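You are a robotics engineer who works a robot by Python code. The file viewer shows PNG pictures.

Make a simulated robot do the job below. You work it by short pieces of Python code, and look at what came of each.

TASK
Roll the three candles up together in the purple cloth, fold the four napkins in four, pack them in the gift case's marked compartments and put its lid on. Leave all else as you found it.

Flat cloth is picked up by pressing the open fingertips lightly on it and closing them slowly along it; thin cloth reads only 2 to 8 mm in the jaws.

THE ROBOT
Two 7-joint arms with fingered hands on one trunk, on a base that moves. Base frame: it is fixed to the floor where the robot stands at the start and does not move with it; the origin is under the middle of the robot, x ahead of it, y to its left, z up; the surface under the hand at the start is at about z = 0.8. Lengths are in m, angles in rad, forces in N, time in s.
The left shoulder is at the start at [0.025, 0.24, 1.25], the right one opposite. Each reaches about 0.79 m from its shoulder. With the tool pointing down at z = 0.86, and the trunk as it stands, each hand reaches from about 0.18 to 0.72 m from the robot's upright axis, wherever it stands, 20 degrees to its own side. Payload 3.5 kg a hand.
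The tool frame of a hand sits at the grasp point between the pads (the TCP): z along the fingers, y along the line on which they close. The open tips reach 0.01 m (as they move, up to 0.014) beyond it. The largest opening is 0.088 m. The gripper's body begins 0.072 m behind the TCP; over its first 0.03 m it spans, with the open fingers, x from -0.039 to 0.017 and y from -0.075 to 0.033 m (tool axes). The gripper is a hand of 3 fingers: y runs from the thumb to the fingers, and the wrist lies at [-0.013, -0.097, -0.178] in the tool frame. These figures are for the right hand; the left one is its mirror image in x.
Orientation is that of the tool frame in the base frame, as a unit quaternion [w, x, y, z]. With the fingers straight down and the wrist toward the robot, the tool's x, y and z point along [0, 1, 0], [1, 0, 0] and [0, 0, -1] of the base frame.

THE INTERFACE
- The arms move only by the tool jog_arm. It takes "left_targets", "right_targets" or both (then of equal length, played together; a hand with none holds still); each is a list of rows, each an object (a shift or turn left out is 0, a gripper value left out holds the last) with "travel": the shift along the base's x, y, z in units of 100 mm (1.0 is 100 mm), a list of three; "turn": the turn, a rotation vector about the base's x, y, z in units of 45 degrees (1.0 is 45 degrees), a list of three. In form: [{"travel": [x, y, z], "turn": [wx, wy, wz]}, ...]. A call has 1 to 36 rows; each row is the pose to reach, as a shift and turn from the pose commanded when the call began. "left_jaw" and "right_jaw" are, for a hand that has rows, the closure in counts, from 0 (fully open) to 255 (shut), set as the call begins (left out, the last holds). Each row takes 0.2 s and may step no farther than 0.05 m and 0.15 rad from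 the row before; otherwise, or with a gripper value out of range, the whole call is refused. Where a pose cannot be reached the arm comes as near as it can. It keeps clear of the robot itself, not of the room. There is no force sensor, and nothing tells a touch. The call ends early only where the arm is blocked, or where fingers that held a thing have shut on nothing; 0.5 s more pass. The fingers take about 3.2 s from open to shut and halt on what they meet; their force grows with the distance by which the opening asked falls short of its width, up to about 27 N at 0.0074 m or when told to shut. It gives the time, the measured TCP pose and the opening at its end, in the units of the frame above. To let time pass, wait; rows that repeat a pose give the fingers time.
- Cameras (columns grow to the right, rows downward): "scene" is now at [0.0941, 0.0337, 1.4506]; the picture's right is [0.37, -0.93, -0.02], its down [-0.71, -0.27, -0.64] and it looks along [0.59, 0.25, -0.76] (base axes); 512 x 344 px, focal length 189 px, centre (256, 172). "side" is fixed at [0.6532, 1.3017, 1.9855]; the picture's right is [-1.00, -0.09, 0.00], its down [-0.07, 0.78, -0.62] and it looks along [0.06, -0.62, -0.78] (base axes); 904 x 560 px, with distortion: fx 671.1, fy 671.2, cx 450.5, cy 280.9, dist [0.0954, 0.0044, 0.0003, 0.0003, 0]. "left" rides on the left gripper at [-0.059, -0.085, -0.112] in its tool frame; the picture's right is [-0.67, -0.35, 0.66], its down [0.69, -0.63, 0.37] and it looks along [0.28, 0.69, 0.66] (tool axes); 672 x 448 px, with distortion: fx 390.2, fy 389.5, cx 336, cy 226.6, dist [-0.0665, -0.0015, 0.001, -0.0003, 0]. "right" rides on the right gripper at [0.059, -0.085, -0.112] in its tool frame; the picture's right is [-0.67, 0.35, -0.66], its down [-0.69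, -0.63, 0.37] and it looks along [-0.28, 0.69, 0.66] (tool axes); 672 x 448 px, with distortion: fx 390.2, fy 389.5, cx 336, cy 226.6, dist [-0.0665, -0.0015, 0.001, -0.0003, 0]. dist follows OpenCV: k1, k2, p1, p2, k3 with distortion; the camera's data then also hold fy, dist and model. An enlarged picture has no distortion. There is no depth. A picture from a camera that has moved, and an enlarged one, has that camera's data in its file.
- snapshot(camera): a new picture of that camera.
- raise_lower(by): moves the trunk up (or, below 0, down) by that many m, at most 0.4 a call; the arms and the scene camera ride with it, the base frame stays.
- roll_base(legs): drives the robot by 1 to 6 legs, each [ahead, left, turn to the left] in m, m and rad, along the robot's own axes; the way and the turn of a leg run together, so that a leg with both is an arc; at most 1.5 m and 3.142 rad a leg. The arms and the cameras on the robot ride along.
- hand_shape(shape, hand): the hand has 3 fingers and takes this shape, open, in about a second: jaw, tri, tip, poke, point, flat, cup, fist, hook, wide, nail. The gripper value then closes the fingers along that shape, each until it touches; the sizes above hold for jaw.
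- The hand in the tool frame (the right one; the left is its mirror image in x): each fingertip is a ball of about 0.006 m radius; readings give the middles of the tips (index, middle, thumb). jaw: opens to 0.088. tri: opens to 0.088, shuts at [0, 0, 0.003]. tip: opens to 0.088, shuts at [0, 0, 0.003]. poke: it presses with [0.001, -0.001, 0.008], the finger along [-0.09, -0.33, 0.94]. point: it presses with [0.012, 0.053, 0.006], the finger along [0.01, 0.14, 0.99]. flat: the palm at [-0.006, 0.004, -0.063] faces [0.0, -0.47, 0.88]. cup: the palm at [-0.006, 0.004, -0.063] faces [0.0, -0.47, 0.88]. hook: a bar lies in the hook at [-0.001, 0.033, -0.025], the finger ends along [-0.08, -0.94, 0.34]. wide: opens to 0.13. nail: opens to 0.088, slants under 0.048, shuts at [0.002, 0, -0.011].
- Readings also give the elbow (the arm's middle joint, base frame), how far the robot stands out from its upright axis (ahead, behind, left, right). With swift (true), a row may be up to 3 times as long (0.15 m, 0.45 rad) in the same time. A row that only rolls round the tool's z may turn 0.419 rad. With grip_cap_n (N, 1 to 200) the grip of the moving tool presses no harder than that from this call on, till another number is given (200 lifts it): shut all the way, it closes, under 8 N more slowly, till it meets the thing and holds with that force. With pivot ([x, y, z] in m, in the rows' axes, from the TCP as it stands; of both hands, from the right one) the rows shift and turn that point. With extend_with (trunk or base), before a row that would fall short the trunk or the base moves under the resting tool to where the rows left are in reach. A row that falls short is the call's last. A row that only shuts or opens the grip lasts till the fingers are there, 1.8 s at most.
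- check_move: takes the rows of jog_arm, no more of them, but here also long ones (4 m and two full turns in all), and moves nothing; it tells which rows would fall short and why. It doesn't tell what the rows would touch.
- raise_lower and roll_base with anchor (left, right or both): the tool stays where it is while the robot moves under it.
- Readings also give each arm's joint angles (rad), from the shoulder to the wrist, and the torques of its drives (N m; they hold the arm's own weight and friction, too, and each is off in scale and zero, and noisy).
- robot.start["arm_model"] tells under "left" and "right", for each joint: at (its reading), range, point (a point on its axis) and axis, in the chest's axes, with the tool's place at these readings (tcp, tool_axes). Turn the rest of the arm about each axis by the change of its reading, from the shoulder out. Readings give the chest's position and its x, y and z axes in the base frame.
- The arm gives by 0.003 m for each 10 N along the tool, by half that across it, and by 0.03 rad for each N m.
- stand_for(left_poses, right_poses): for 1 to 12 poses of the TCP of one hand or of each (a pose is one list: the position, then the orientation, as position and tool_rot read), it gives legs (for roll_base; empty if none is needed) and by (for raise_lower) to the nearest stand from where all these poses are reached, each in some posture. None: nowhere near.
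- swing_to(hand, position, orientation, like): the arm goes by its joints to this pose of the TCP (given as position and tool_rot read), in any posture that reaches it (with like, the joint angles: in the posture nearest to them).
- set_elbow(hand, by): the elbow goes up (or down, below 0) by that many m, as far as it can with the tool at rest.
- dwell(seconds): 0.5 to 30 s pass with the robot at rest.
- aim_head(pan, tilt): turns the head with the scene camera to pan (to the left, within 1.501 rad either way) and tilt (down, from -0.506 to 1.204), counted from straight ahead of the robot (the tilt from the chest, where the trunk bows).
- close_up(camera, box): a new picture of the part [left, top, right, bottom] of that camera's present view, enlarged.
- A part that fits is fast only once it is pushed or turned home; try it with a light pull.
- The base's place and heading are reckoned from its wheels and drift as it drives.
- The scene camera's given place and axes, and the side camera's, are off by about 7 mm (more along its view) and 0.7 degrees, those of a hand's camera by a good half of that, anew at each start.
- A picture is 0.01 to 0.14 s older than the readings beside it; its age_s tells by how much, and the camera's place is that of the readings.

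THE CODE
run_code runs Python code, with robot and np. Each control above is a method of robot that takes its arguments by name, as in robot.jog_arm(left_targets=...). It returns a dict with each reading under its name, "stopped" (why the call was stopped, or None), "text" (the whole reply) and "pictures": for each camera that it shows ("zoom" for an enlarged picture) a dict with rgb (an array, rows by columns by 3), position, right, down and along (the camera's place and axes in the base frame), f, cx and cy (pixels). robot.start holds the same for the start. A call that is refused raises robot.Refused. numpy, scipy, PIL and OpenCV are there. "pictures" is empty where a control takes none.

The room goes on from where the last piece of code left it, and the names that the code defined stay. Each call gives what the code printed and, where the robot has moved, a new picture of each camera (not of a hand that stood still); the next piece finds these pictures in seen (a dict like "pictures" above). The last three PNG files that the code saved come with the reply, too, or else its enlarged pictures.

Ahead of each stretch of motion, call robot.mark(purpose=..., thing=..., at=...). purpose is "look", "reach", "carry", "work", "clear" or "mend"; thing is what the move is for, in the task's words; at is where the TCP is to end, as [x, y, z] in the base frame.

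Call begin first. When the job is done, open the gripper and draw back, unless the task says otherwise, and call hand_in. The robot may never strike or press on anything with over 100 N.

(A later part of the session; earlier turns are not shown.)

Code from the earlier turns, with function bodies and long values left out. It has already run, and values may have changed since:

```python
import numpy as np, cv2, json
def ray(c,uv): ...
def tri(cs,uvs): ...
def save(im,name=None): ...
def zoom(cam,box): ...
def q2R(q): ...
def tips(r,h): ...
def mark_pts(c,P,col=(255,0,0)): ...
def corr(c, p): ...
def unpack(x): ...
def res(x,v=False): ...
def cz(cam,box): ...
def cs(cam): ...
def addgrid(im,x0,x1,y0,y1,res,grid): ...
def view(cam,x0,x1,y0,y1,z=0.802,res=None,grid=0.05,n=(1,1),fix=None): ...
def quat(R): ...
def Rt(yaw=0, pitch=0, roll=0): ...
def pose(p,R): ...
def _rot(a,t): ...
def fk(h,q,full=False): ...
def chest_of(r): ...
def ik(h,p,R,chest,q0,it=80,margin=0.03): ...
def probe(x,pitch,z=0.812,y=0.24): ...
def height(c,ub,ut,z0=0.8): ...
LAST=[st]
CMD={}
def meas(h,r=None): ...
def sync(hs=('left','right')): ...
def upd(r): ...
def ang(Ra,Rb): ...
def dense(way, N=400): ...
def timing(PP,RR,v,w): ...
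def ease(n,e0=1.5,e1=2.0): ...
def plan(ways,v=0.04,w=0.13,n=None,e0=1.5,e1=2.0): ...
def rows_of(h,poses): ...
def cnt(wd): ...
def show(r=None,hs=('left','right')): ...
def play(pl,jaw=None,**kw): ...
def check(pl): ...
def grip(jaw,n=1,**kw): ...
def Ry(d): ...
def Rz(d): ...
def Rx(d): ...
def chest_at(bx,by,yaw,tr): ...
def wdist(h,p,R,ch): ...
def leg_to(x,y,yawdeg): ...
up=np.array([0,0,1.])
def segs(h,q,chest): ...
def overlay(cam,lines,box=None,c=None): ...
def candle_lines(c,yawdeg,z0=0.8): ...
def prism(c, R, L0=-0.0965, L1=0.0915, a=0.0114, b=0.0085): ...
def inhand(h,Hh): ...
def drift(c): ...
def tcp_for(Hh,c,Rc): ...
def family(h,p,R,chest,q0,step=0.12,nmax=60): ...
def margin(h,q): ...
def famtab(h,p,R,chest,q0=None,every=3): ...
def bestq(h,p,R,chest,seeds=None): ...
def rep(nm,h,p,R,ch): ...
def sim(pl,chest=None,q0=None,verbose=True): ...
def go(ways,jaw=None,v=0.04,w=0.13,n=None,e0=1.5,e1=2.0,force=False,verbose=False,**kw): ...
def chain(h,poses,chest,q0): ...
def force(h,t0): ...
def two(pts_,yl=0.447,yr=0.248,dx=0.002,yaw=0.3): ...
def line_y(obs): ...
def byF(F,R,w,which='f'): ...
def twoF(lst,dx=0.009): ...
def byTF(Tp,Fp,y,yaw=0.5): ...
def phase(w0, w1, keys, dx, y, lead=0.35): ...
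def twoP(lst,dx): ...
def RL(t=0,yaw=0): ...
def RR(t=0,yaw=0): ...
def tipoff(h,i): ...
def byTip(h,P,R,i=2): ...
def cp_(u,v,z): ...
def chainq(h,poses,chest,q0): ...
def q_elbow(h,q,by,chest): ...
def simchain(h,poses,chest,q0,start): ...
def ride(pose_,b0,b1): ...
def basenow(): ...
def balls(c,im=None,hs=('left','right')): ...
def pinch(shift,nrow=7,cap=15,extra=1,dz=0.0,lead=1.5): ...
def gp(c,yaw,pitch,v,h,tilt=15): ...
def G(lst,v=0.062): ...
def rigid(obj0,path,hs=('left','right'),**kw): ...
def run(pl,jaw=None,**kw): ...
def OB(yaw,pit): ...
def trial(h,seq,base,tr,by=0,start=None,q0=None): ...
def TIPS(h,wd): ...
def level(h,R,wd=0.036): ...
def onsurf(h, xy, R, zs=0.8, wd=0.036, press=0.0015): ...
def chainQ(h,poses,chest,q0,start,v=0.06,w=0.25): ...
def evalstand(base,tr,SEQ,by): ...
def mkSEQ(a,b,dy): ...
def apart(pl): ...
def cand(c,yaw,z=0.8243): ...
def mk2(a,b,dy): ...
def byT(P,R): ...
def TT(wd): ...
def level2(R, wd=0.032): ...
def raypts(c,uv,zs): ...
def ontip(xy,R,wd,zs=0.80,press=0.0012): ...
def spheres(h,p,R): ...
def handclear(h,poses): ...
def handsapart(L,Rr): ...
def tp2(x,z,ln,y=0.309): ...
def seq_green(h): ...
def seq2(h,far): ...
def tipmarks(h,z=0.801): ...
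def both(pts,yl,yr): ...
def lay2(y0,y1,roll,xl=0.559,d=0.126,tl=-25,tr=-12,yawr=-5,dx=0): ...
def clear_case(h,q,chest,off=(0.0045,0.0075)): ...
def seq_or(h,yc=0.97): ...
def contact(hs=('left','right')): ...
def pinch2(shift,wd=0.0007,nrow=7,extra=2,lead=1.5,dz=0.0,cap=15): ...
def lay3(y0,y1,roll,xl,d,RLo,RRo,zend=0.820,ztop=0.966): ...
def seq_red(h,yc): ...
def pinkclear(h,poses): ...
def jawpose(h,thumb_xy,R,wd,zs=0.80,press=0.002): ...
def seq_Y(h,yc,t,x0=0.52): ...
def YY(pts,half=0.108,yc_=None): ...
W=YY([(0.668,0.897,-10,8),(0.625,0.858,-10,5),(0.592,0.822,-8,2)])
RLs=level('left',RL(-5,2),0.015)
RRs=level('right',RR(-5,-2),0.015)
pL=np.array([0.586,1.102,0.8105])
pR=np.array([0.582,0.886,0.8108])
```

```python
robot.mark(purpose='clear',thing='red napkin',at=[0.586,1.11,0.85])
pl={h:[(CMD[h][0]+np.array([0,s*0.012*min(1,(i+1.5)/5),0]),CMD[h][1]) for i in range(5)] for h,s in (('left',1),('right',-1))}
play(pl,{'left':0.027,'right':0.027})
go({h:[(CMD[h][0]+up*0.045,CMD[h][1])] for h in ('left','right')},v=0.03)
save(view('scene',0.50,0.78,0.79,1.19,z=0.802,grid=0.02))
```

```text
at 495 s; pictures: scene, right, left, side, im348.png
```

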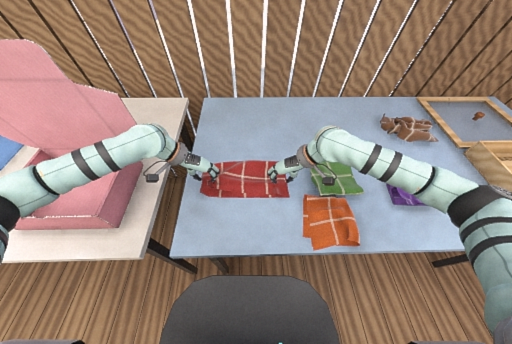

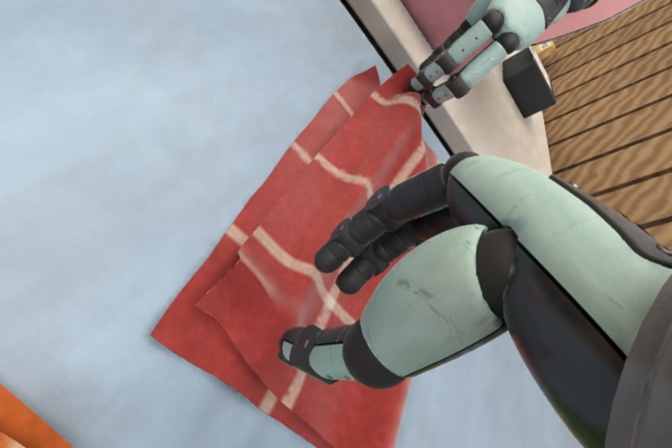

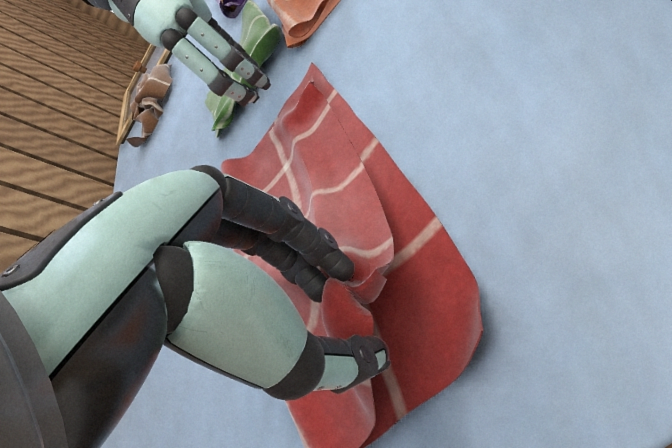

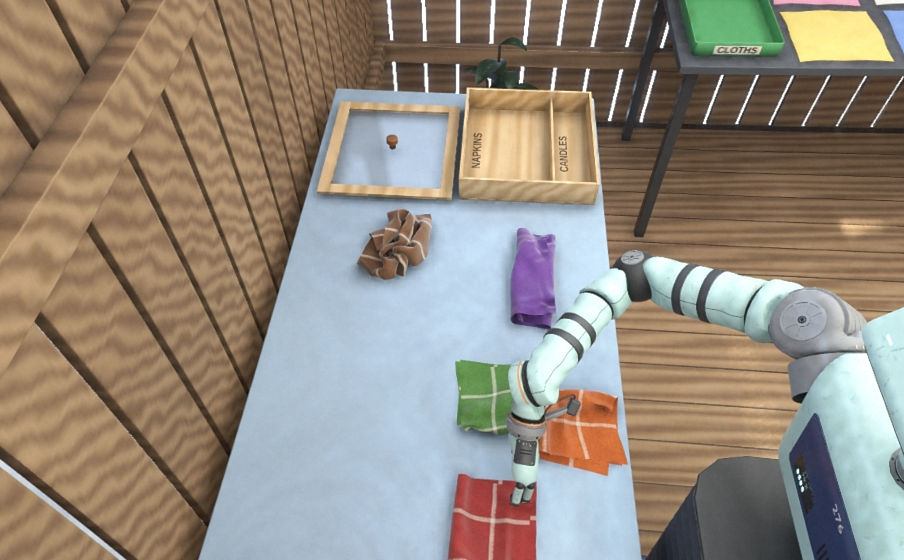

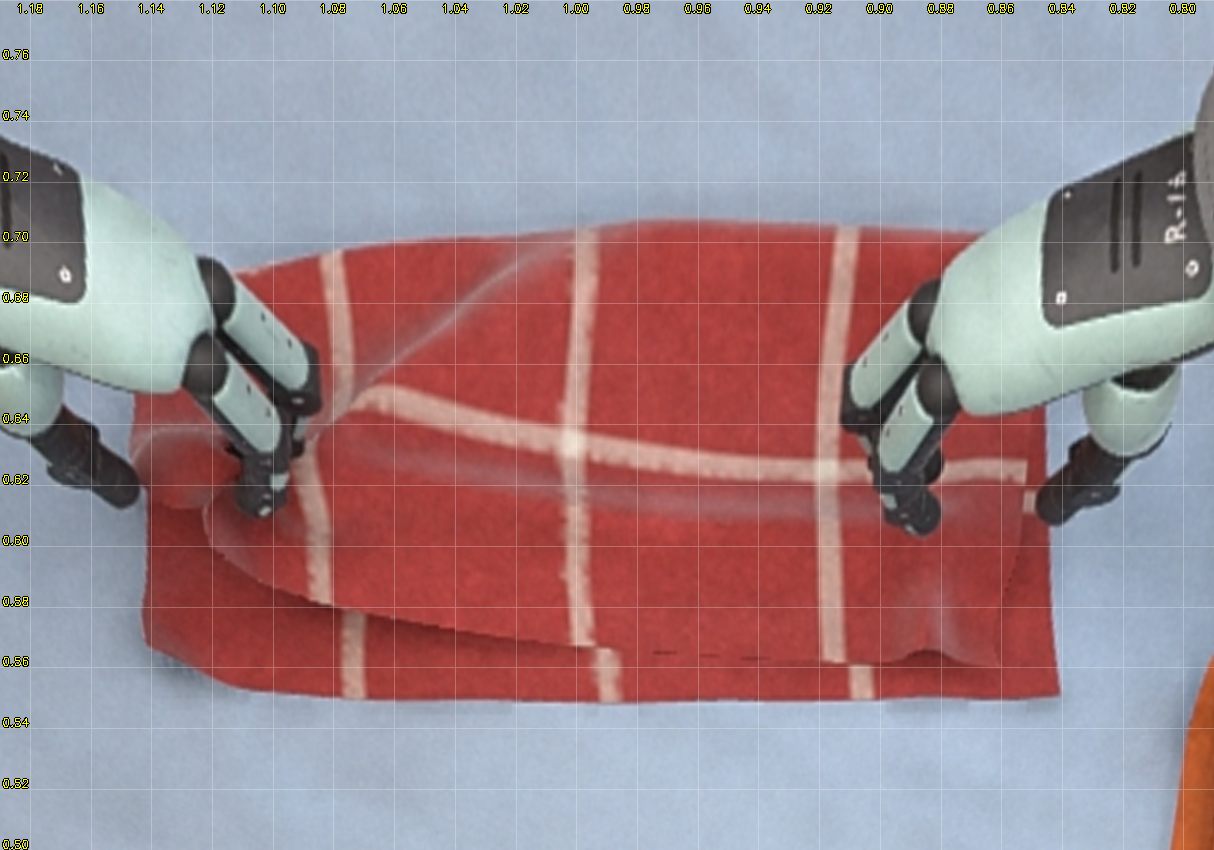

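```python
save(cz('left',[270,190,450,370])['rgb'])
save(cz('right',[350,40,490,150])['rgb'])
print(LAST[0]['left_fingertips']); show()
```

```text
[[-0.0052, 0.0201, 0.0032], [0.0089, 0.0199, 0.0033], [-0.0006, -0.0199, 0.0027]]
left p [0.5873 1.1139 0.8554] err mm [ 1.3 -0.1 -0.1] ang 0.4 w 0.0263 elb [0.377, 1.415, 1.064] q [0.86, 0.997, -0.913, 1.787, 1.883, -1.122, -0.511]
right p [0.5821 0.8737 0.8552] err mm [ 0.1 -0.3 -0.6] ang 0.4 w 0.0263 elb [0.395, 0.549, 1.05] q [0.922, 0.864, -0.96, 1.787, 1.758, -1.127, -0.361]
t 495.4 base [0.1232, 0.9649, -0.006] chest [0.1351, 0.9679, 1.1723] [0.9932, -0.0071, -0.1164] trunk [-0.249, 0.206]
at 495 s; pictures: im349.png, im350.png
```

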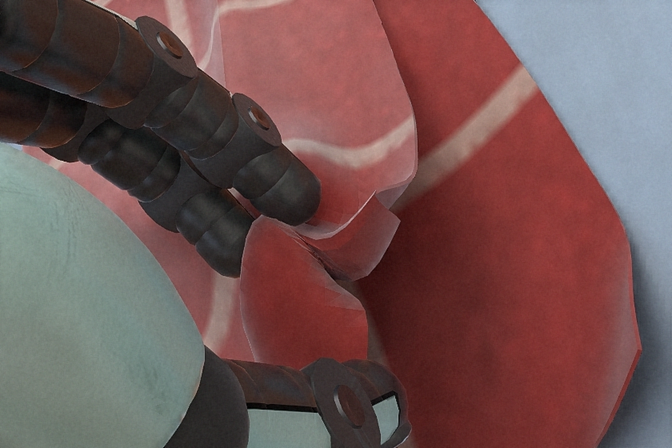

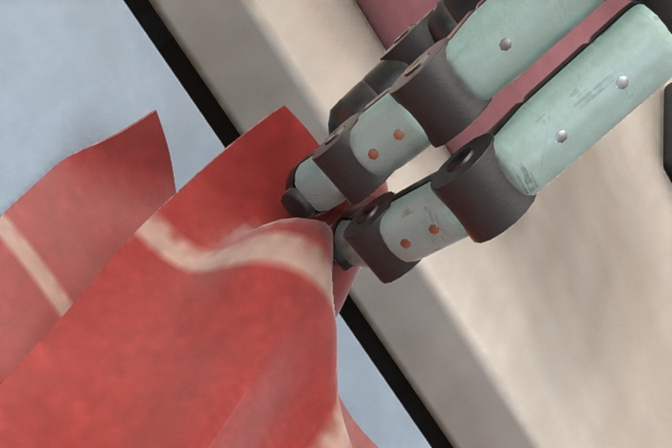

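```python
Rpin=level('right',RR(-5,-10),0.027)
ppin=onsurf('right',(0.590,0.985),Rpin,zs=0.801,wd=0.027,press=0.0012)[0]
robot.mark(purpose='mend',thing='red napkin',at=list(map(float,ppin)))
pl_,Rl_=CMD['left']
W={'right':[(ppin+[0,-0.04,0.04],Rpin),(ppin+up*0.012,Rpin),(ppin,Rpin)],'left':[(np.array([0.584,1.118,0.835]),Rx(-12)@Rl_)]}
pl=plan(W,v=0.025); print(handsapart(pl['left'],pl['right']).min(),pinkclear('left',pl['left']))
t0={h:np.array(LAST[0][h+'_joint torques']) for h in ('left','right')}
run(pl); contact(['right'])
W={'left':[(np.array([0.582,1.150,0.862]),Rx(-18)@Rl_)]}
pl=plan(W,v=0.015); print(pinkclear('left',pl['left'])); run(pl)
save(view('scene',0.50,0.78,0.79,1.19,z=0.802,grid=0.02))
```

```text
0.054 0.067
right OK rows 8 worst 0.0001 q [ 0.98  0.52 -1.08  1.57  1.4  -1.04 -0.06] elbow [0.428 0.641 1.012] arm to case/table [0.457 0.188] limit 4 0.74 step 0.1
left OK rows 8 worst 0.0001 q [ 0.68  0.96 -0.78  1.68  2.08 -1.04 -0.86] elbow [0.348 1.419 1.03 ] arm to case/table [0.104 0.187] limit 4 0.74 step 0.05
arms apart 0.151
right [-2.2 -9.6  8.2] [[0.5911, 1.0048, 0.8086], [0.5897, 0.9644, 0.8079]] [-0.0003  0.0007  0.001 ] 0.0263
0.033
left OK rows 5 worst 0.0001 q [ 0.61  1.03 -0.66  1.67  2.3  -1.11 -0.99] elbow [0.326 1.437 1.036] arm to case/table [0.076 0.188] limit 5 0.56 step 0.07
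at 499 s; pictures: scene, right, left, side, im351.png
```

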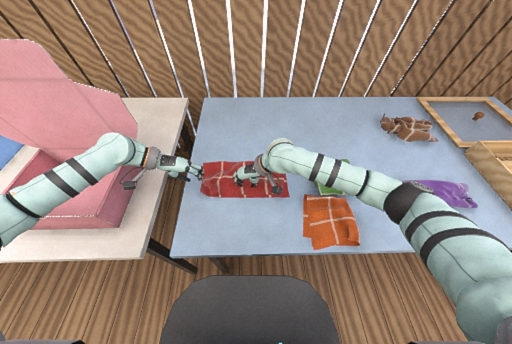

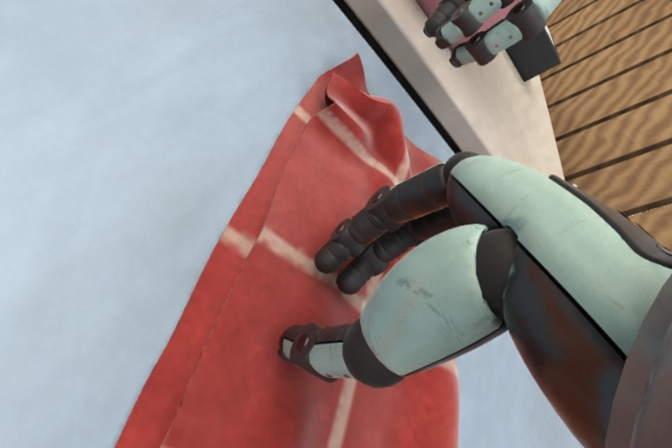

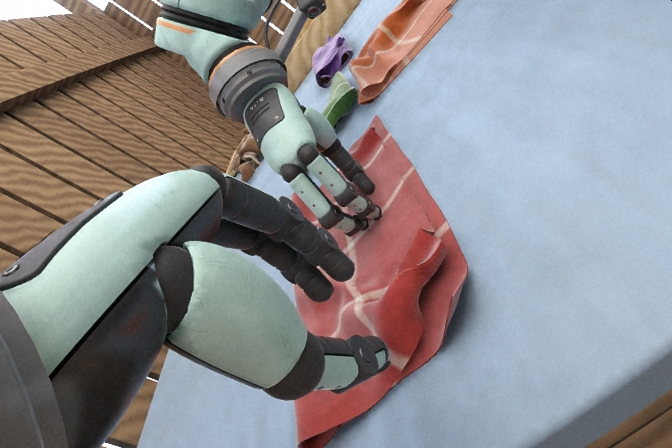

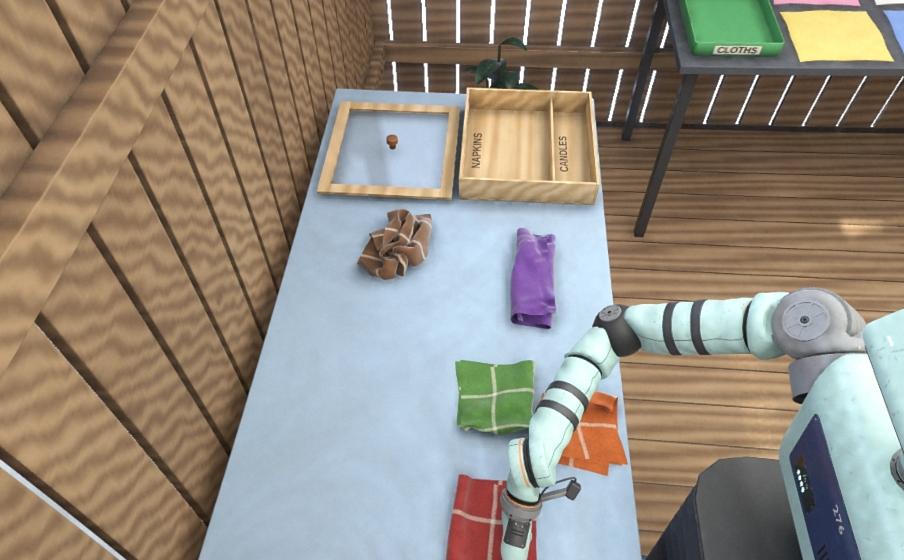

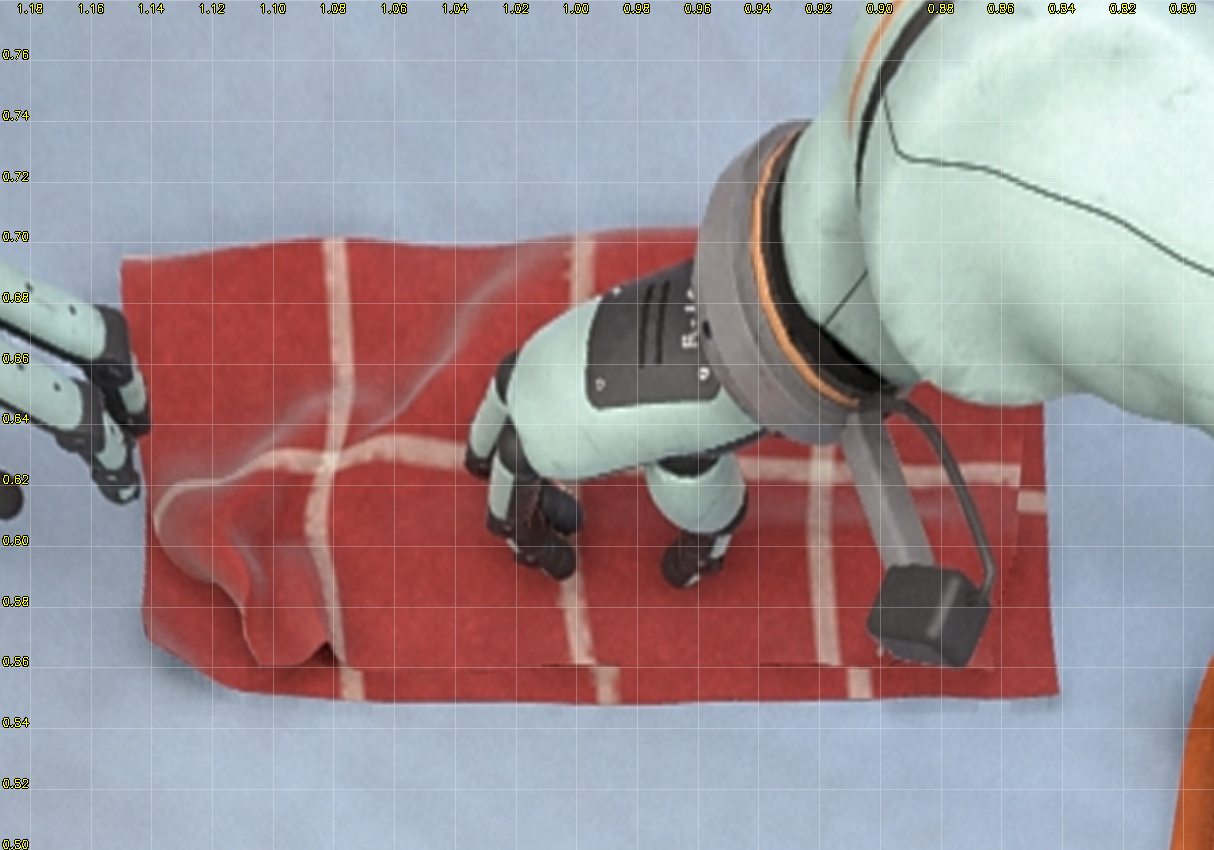

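```python
cL=cz('left',[360,210,490,390]); save(cL['rgb'])
cR=cz('right',[285,45,425,175]); save(cR['rgb'])
cS=cz('scene',[196,168,232,202]); save(cS['rgb'])
```

```text
at 499 s; pictures: im352.png, im353.png, im354.png
```

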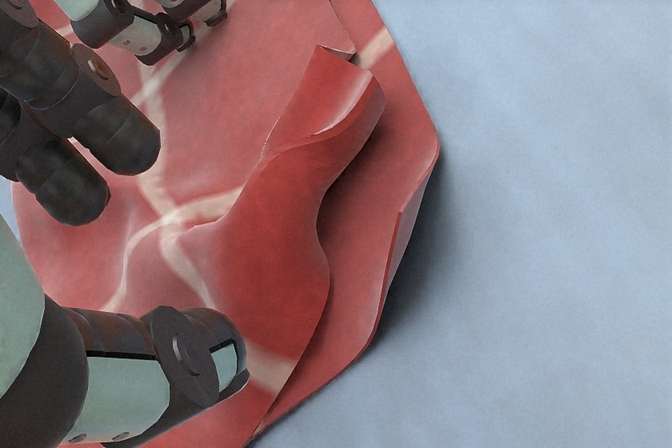

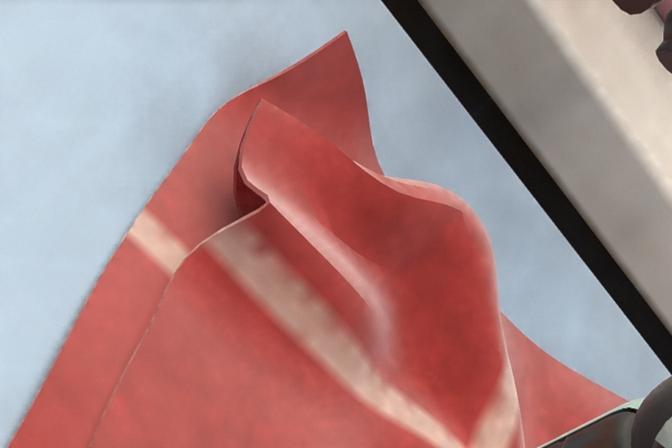

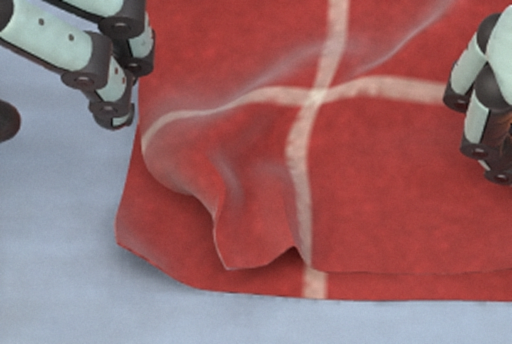

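```python
print(tri([cR,cS],[(262,100),(226,270)]))
Rs=Rz(10)@Rx(7)@Rz(-10)@level('left',RL(-10,10),0.027)
Ti=np.array(LAST[0]['left_fingertips'])@Rs.T; print(Ti.round(4))
f=lambda x,y,z:(np.array([x,y,z])-Ti[0],Rs)
robot.mark(purpose='mend',thing='red napkin',at=list(map(float,f(0.565,1.130,0.807)[0])))
W={'left':[f(0.568,1.102,0.835),f(0.567,1.099,0.818),f(0.567,1.099,0.8078)]}
pl=plan(W,v=0.02); print(handsapart(pl['left'],[CMD['right']]*len(pl['left'])).min())
t0={h:np.array(LAST[0][h+'_joint torques']) for h in ('left','right')}
run(pl); contact(['left'])
save(cz('scene',[196,168,232,202])['rgb'])
```

```text
(array([0.5521, 1.1   , 0.8158]), [0.00032651872976965034, 0.000326518729769599])
[[-0.0012 -0.0201 -0.0061]
 [ 0.0125 -0.0178 -0.0037]
 [-0.0035  0.0198 -0.0007]]
0.043
left OK rows 7 worst 0.0002 q [ 0.8   1.   -1.    1.9   1.47 -1.03 -0.22] elbow [0.365 1.418 1.05 ] arm to case/table [0.084 0.2  ] limit 4 0.58 step 0.23
left [-2.5  3.3  4. ] [[0.5671, 1.0999, 0.8087], [0.5657, 1.1388, 0.8139]] [0.0011 0.     0.0007] 0.0266
at 501 s; pictures: scene, left, side, im355.png
```

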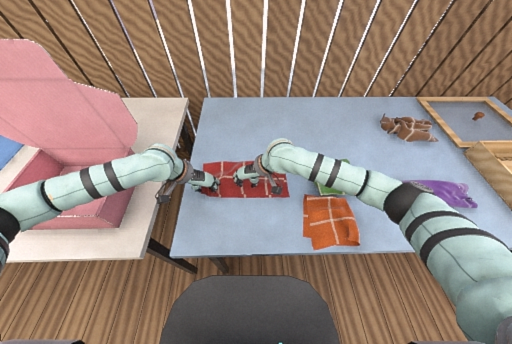

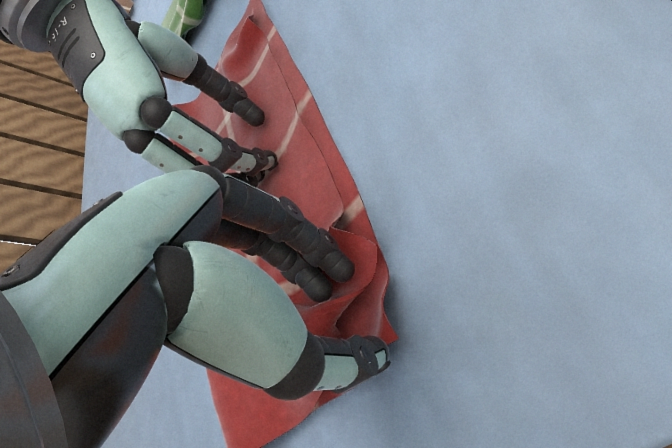

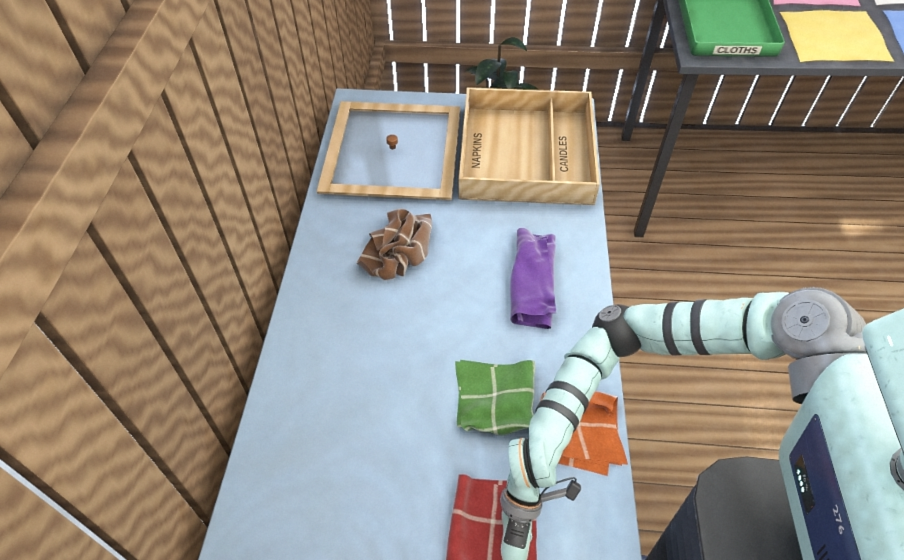

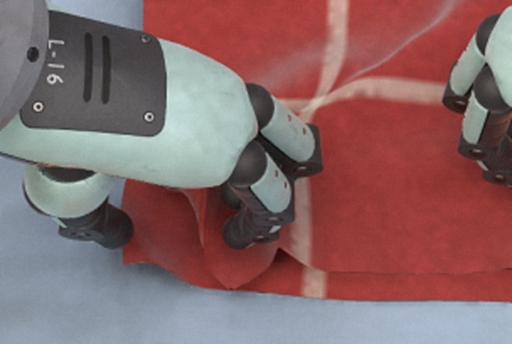

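```python
go({'left':[f(0.567,1.131,0.8070)]},v=0.012)
save(view('scene',0.50,0.78,0.79,1.19,z=0.802,grid=0.02))
go({'left':[f(0.567,1.134,0.822),f(0.565,1.125,0.845)],'right':[(CMD['right'][0]+[0.009,0,0.0003],CMD['right'][1])]},v=0.02)
save(view('scene',0.50,0.78,0.79,1.19,z=0.802,grid=0.02))
```

```text
at 504 s; pictures: scene, right, left, side, im356.png, im357.png
```

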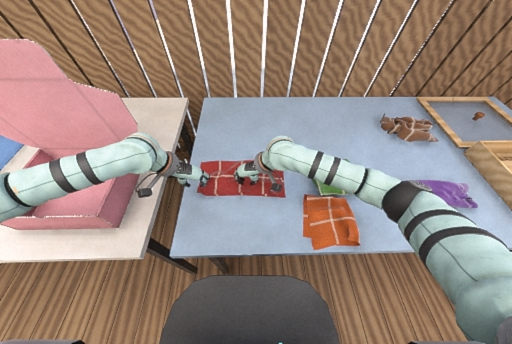

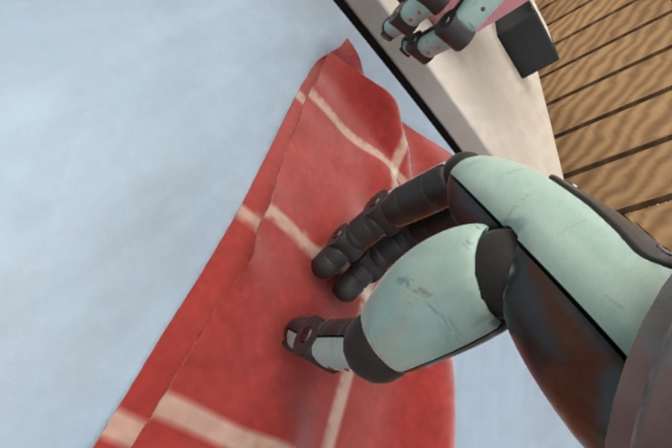

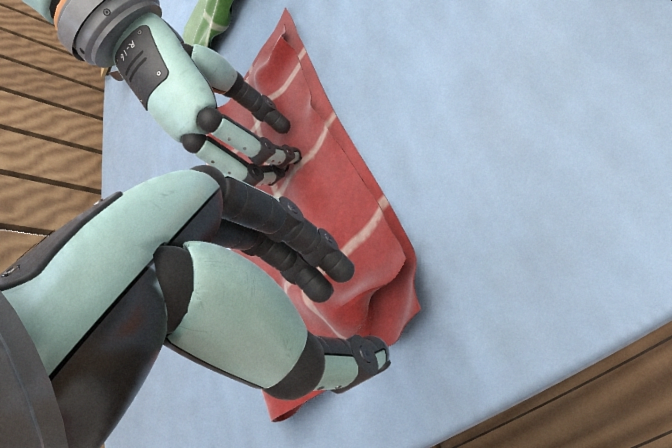

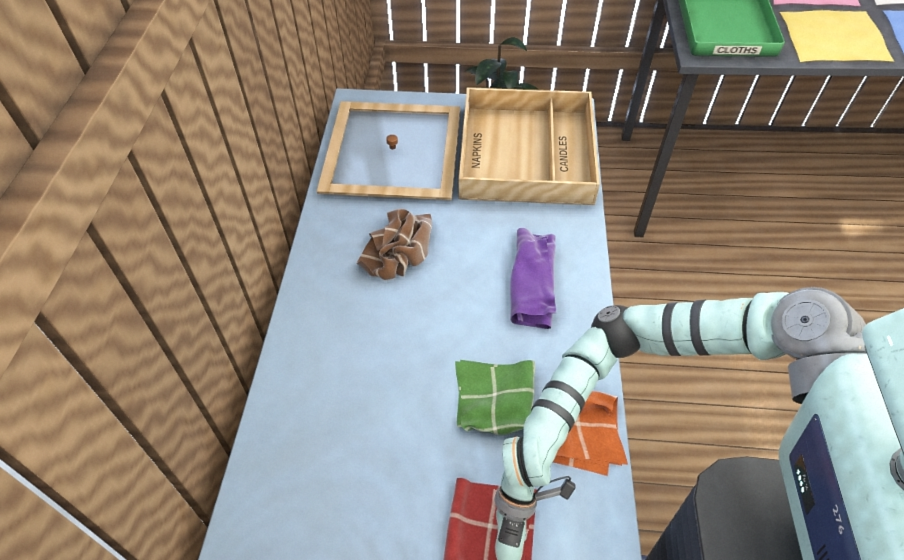

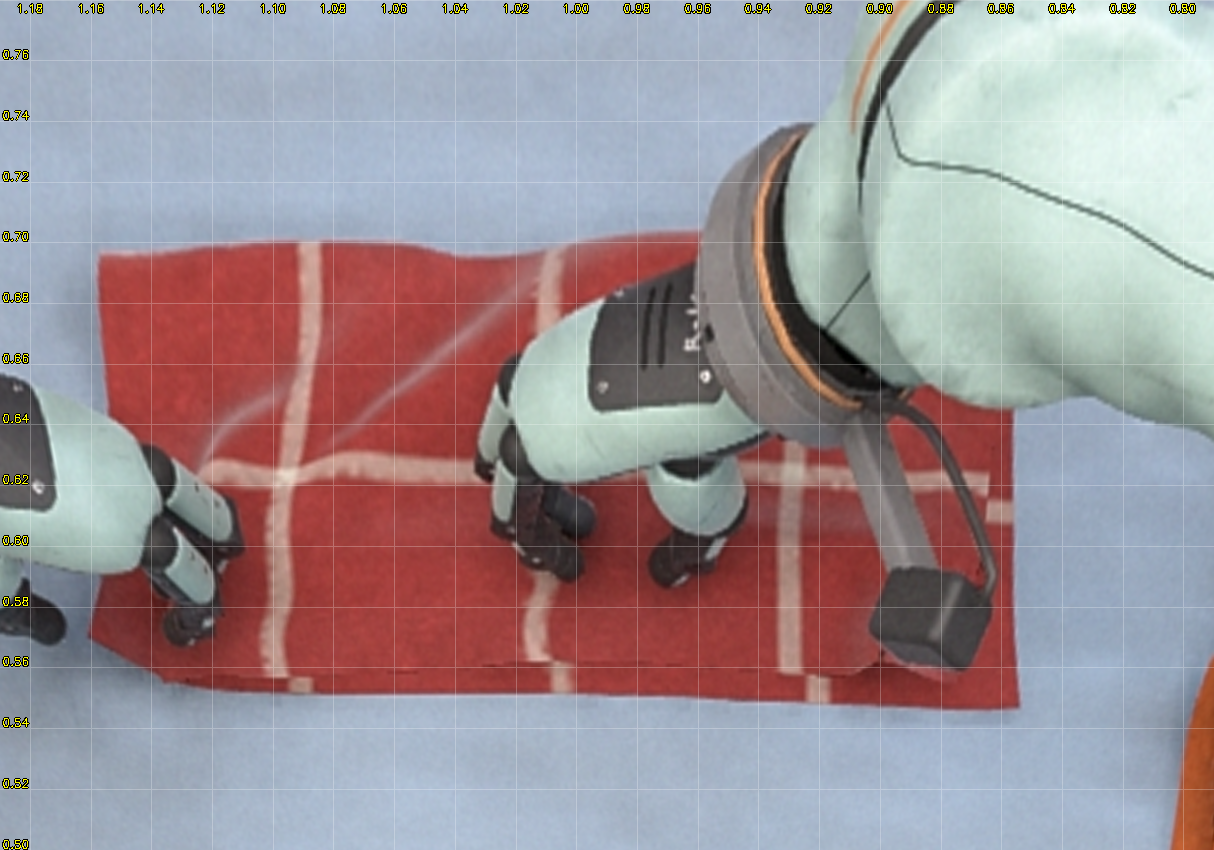

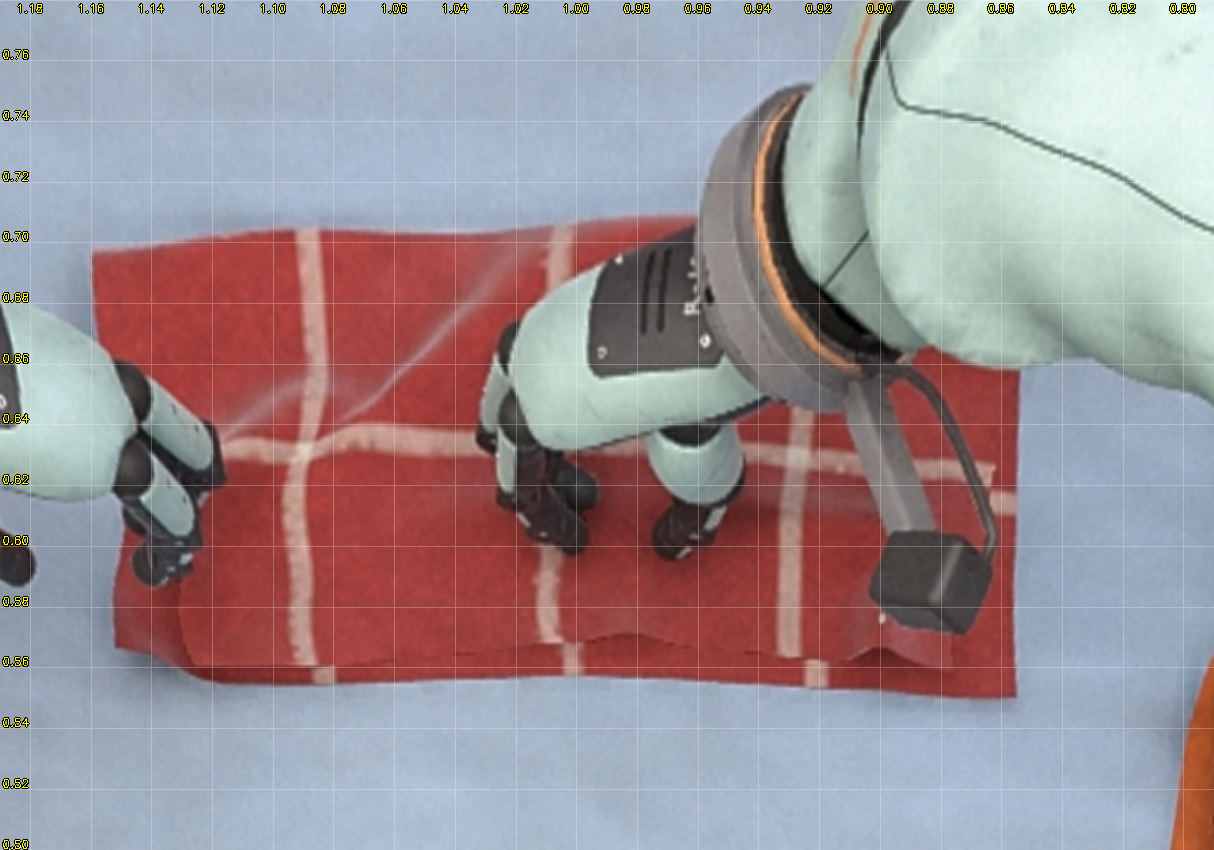

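```python
wd=0.040
PL,RL2=jawpose('left',(0.578,1.004+0.026),RL(-8,0),wd,zs=0.801,press=0.0022); RL2=Rx(-0.8)@RL2
PR,RR2=jawpose('right',(0.685,1.005-0.026),RR(-8,0),wd,zs=0.801,press=0.0018); RR2=Rx(1.0)@RR2
robot.mark(purpose='reach',thing='red napkin',at=list(map(float,PL)))
pr_,Rr_=CMD['right']
W={'right':[(pr_+up*0.02,Rr_),(PR+up*0.035+[-0.01,-0.005,0],RR2),(PR+up*0.018,RR2)],'left':[(np.array([0.568,1.11,0.85]),RL(-10,5)),(PL+up*0.035+[-0.005,0.02,0],RL2),(PL+up*0.018,RL2)]}
pl=plan(W,v=0.028); print(handsapart(pl['left'],pl['right'])); run(pl,jaw={'left':wd,'right':wd})
for h in ('left','right'):
    T=tips(LAST[0],h); print(T.round(4)); save(overlay(h,[np.r_[t[:2],0.803] for t in T]))
save(view('scene',0.50,0.78,0.79,1.19,z=0.802,grid=0.02))
```

```text
[0.068 0.045 0.039 0.051 0.048 0.046 0.046]
right OK rows 7 worst 0.0001 q [ 1.15  0.31 -0.96  1.01  1.76 -1.12 -0.67] elbow [0.458 0.715 1.038] arm to case/table [0.437 0.195] limit 2 0.71 step 0.16
left OK rows 7 worst 0.0001 q [ 0.92  0.73 -1.03  1.74  1.58 -1.04 -0.33] elbow [0.412 1.347 1.026] arm to case/table [0.121 0.203] limit 4 0.55 step 0.1
arms apart 0.102
[[0.5749 0.9789 0.8246]
 [0.5888 0.9782 0.8259]
 [0.5795 1.0304 0.8232]]
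[[0.6796 1.0313 0.8254]
 [0.6939 1.0304 0.8265]
 [0.6842 0.9775 0.8247]]
at 507 s; pictures: scene, right, left, side, im358.png, im359.png, im360.png
```

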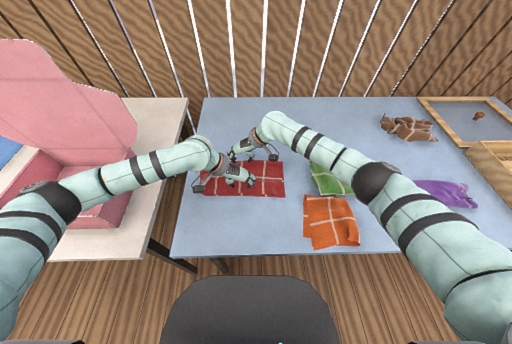

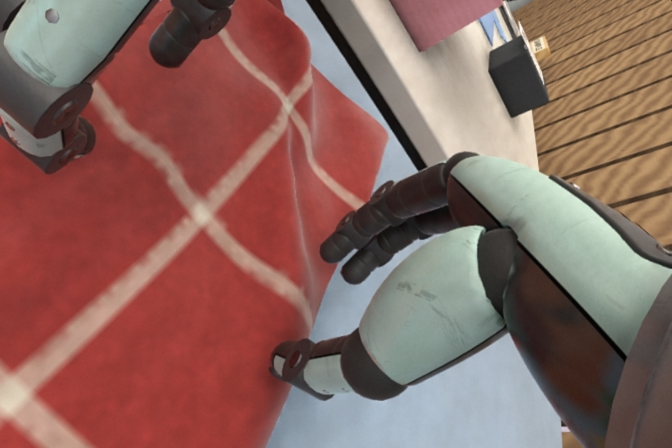

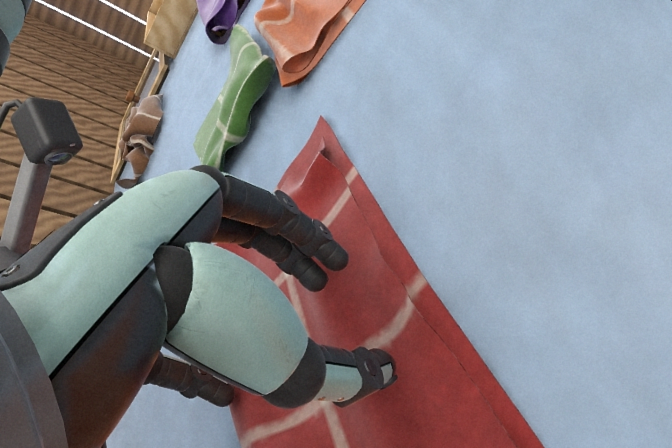

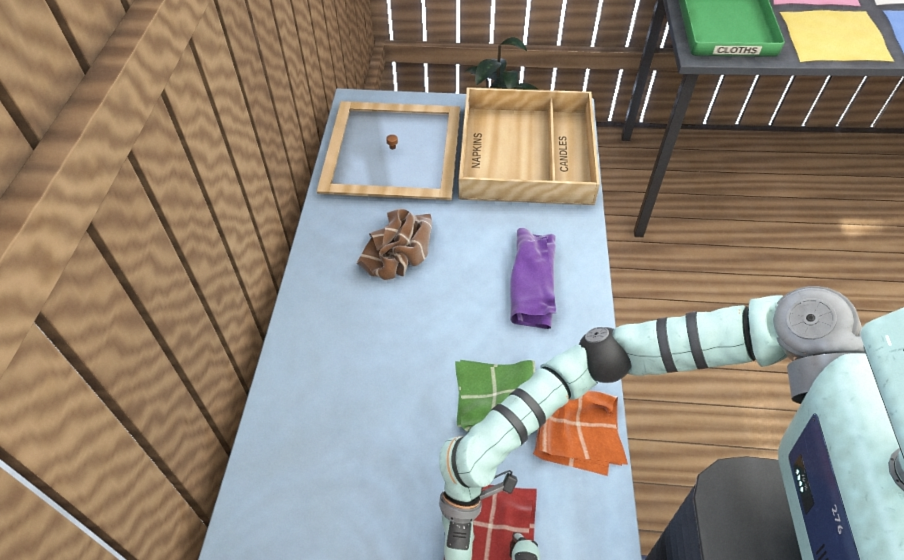

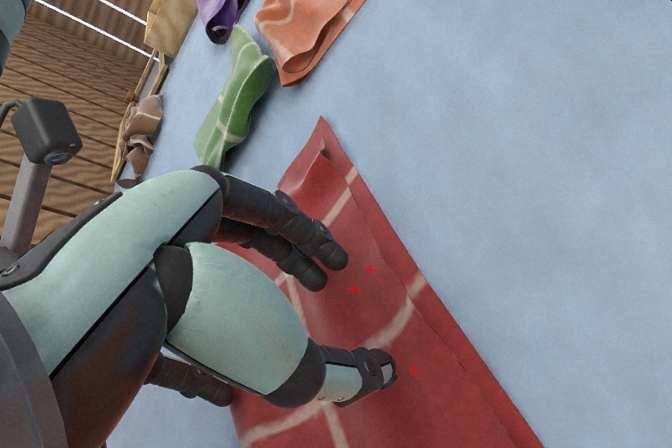

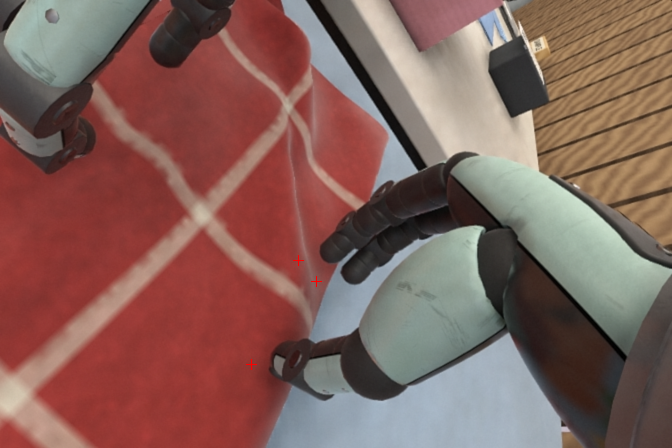

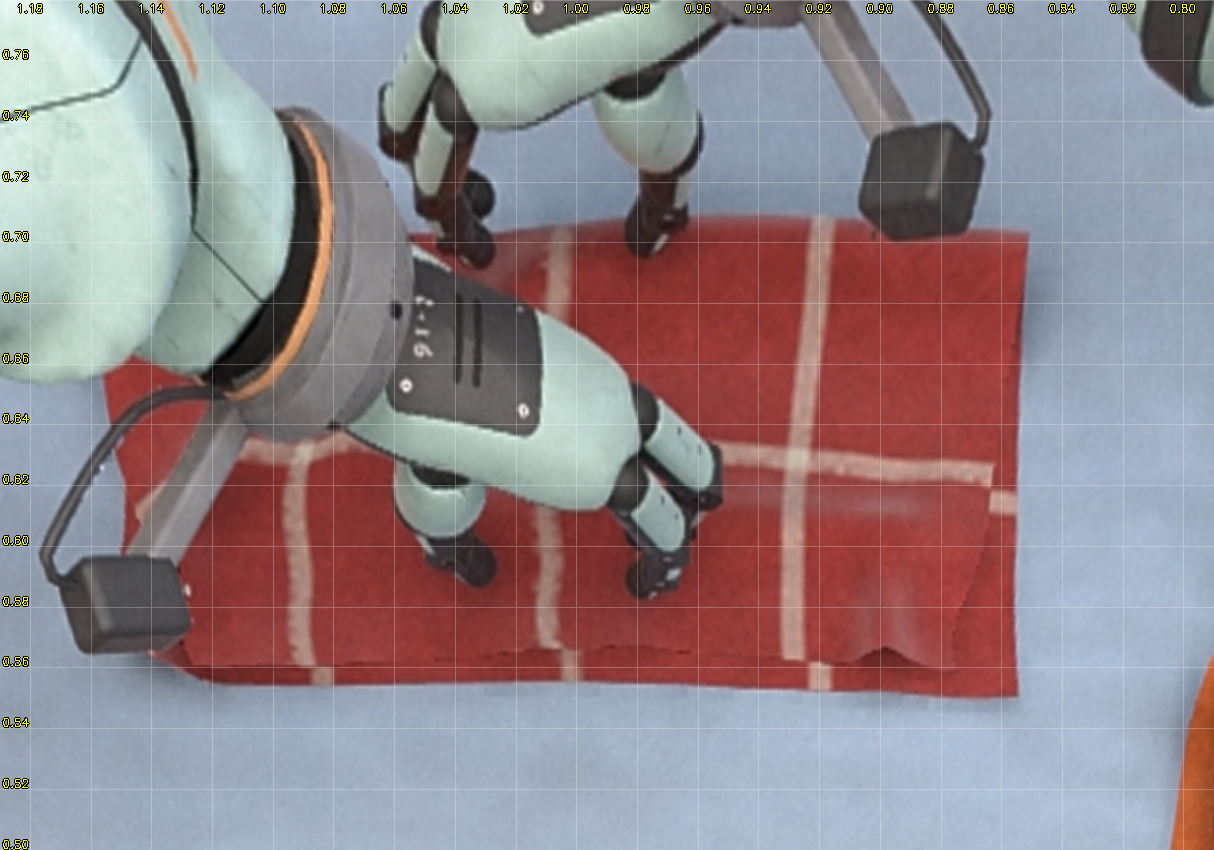

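```python
RL2=Rx(1.0)@RL2; PL=PL+[0.0055,0,0.0003]; RR2=Rx(-0.6)@RR2; PR=PR+[-0.004,0,0]
t0={h:np.array(LAST[0][h+'_joint torques']) for h in ('left','right')}
go({'left':[(PL+up*0.008,RL2),(PL,RL2)],'right':[(PR+up*0.008,RR2),(PR,RR2)]},v=0.012)
contact()
pinch2({'left':np.zeros(3),'right':np.zeros(3)},wd=0.0,nrow=7,extra=2,cap=6,dz=0.0018)
save(view('scene',0.50,0.78,0.79,1.19,z=0.802,grid=0.02))
save(cz('left',[270,180,500,440])['rgb'])
```

```text
left [0.  2.1 5.1] [[0.5797, 0.9786, 0.808], [0.5848, 1.0312, 0.8075]] [0.0009 0.0002 0.0011] 0.0389
right [-0.2 -1.   3.4] [[0.675, 1.0303, 0.8079], [0.6798, 0.9776, 0.8083]] [-0.0007 -0.0004  0.0014] 0.0396
left 0.0 [[-0.0047, 0.006, 0.0037], [0.0096, 0.0047, 0.0065], [0.0013, -0.007, 0.004]]
right 0.0 [[0.0048, 0.0024, 0.0022], [-0.009, 0.0034, 0.0041], [0.0003, -0.01, 0.0045]]
at 512 s; pictures: scene, right, left, side, im361.png, im362.png
```

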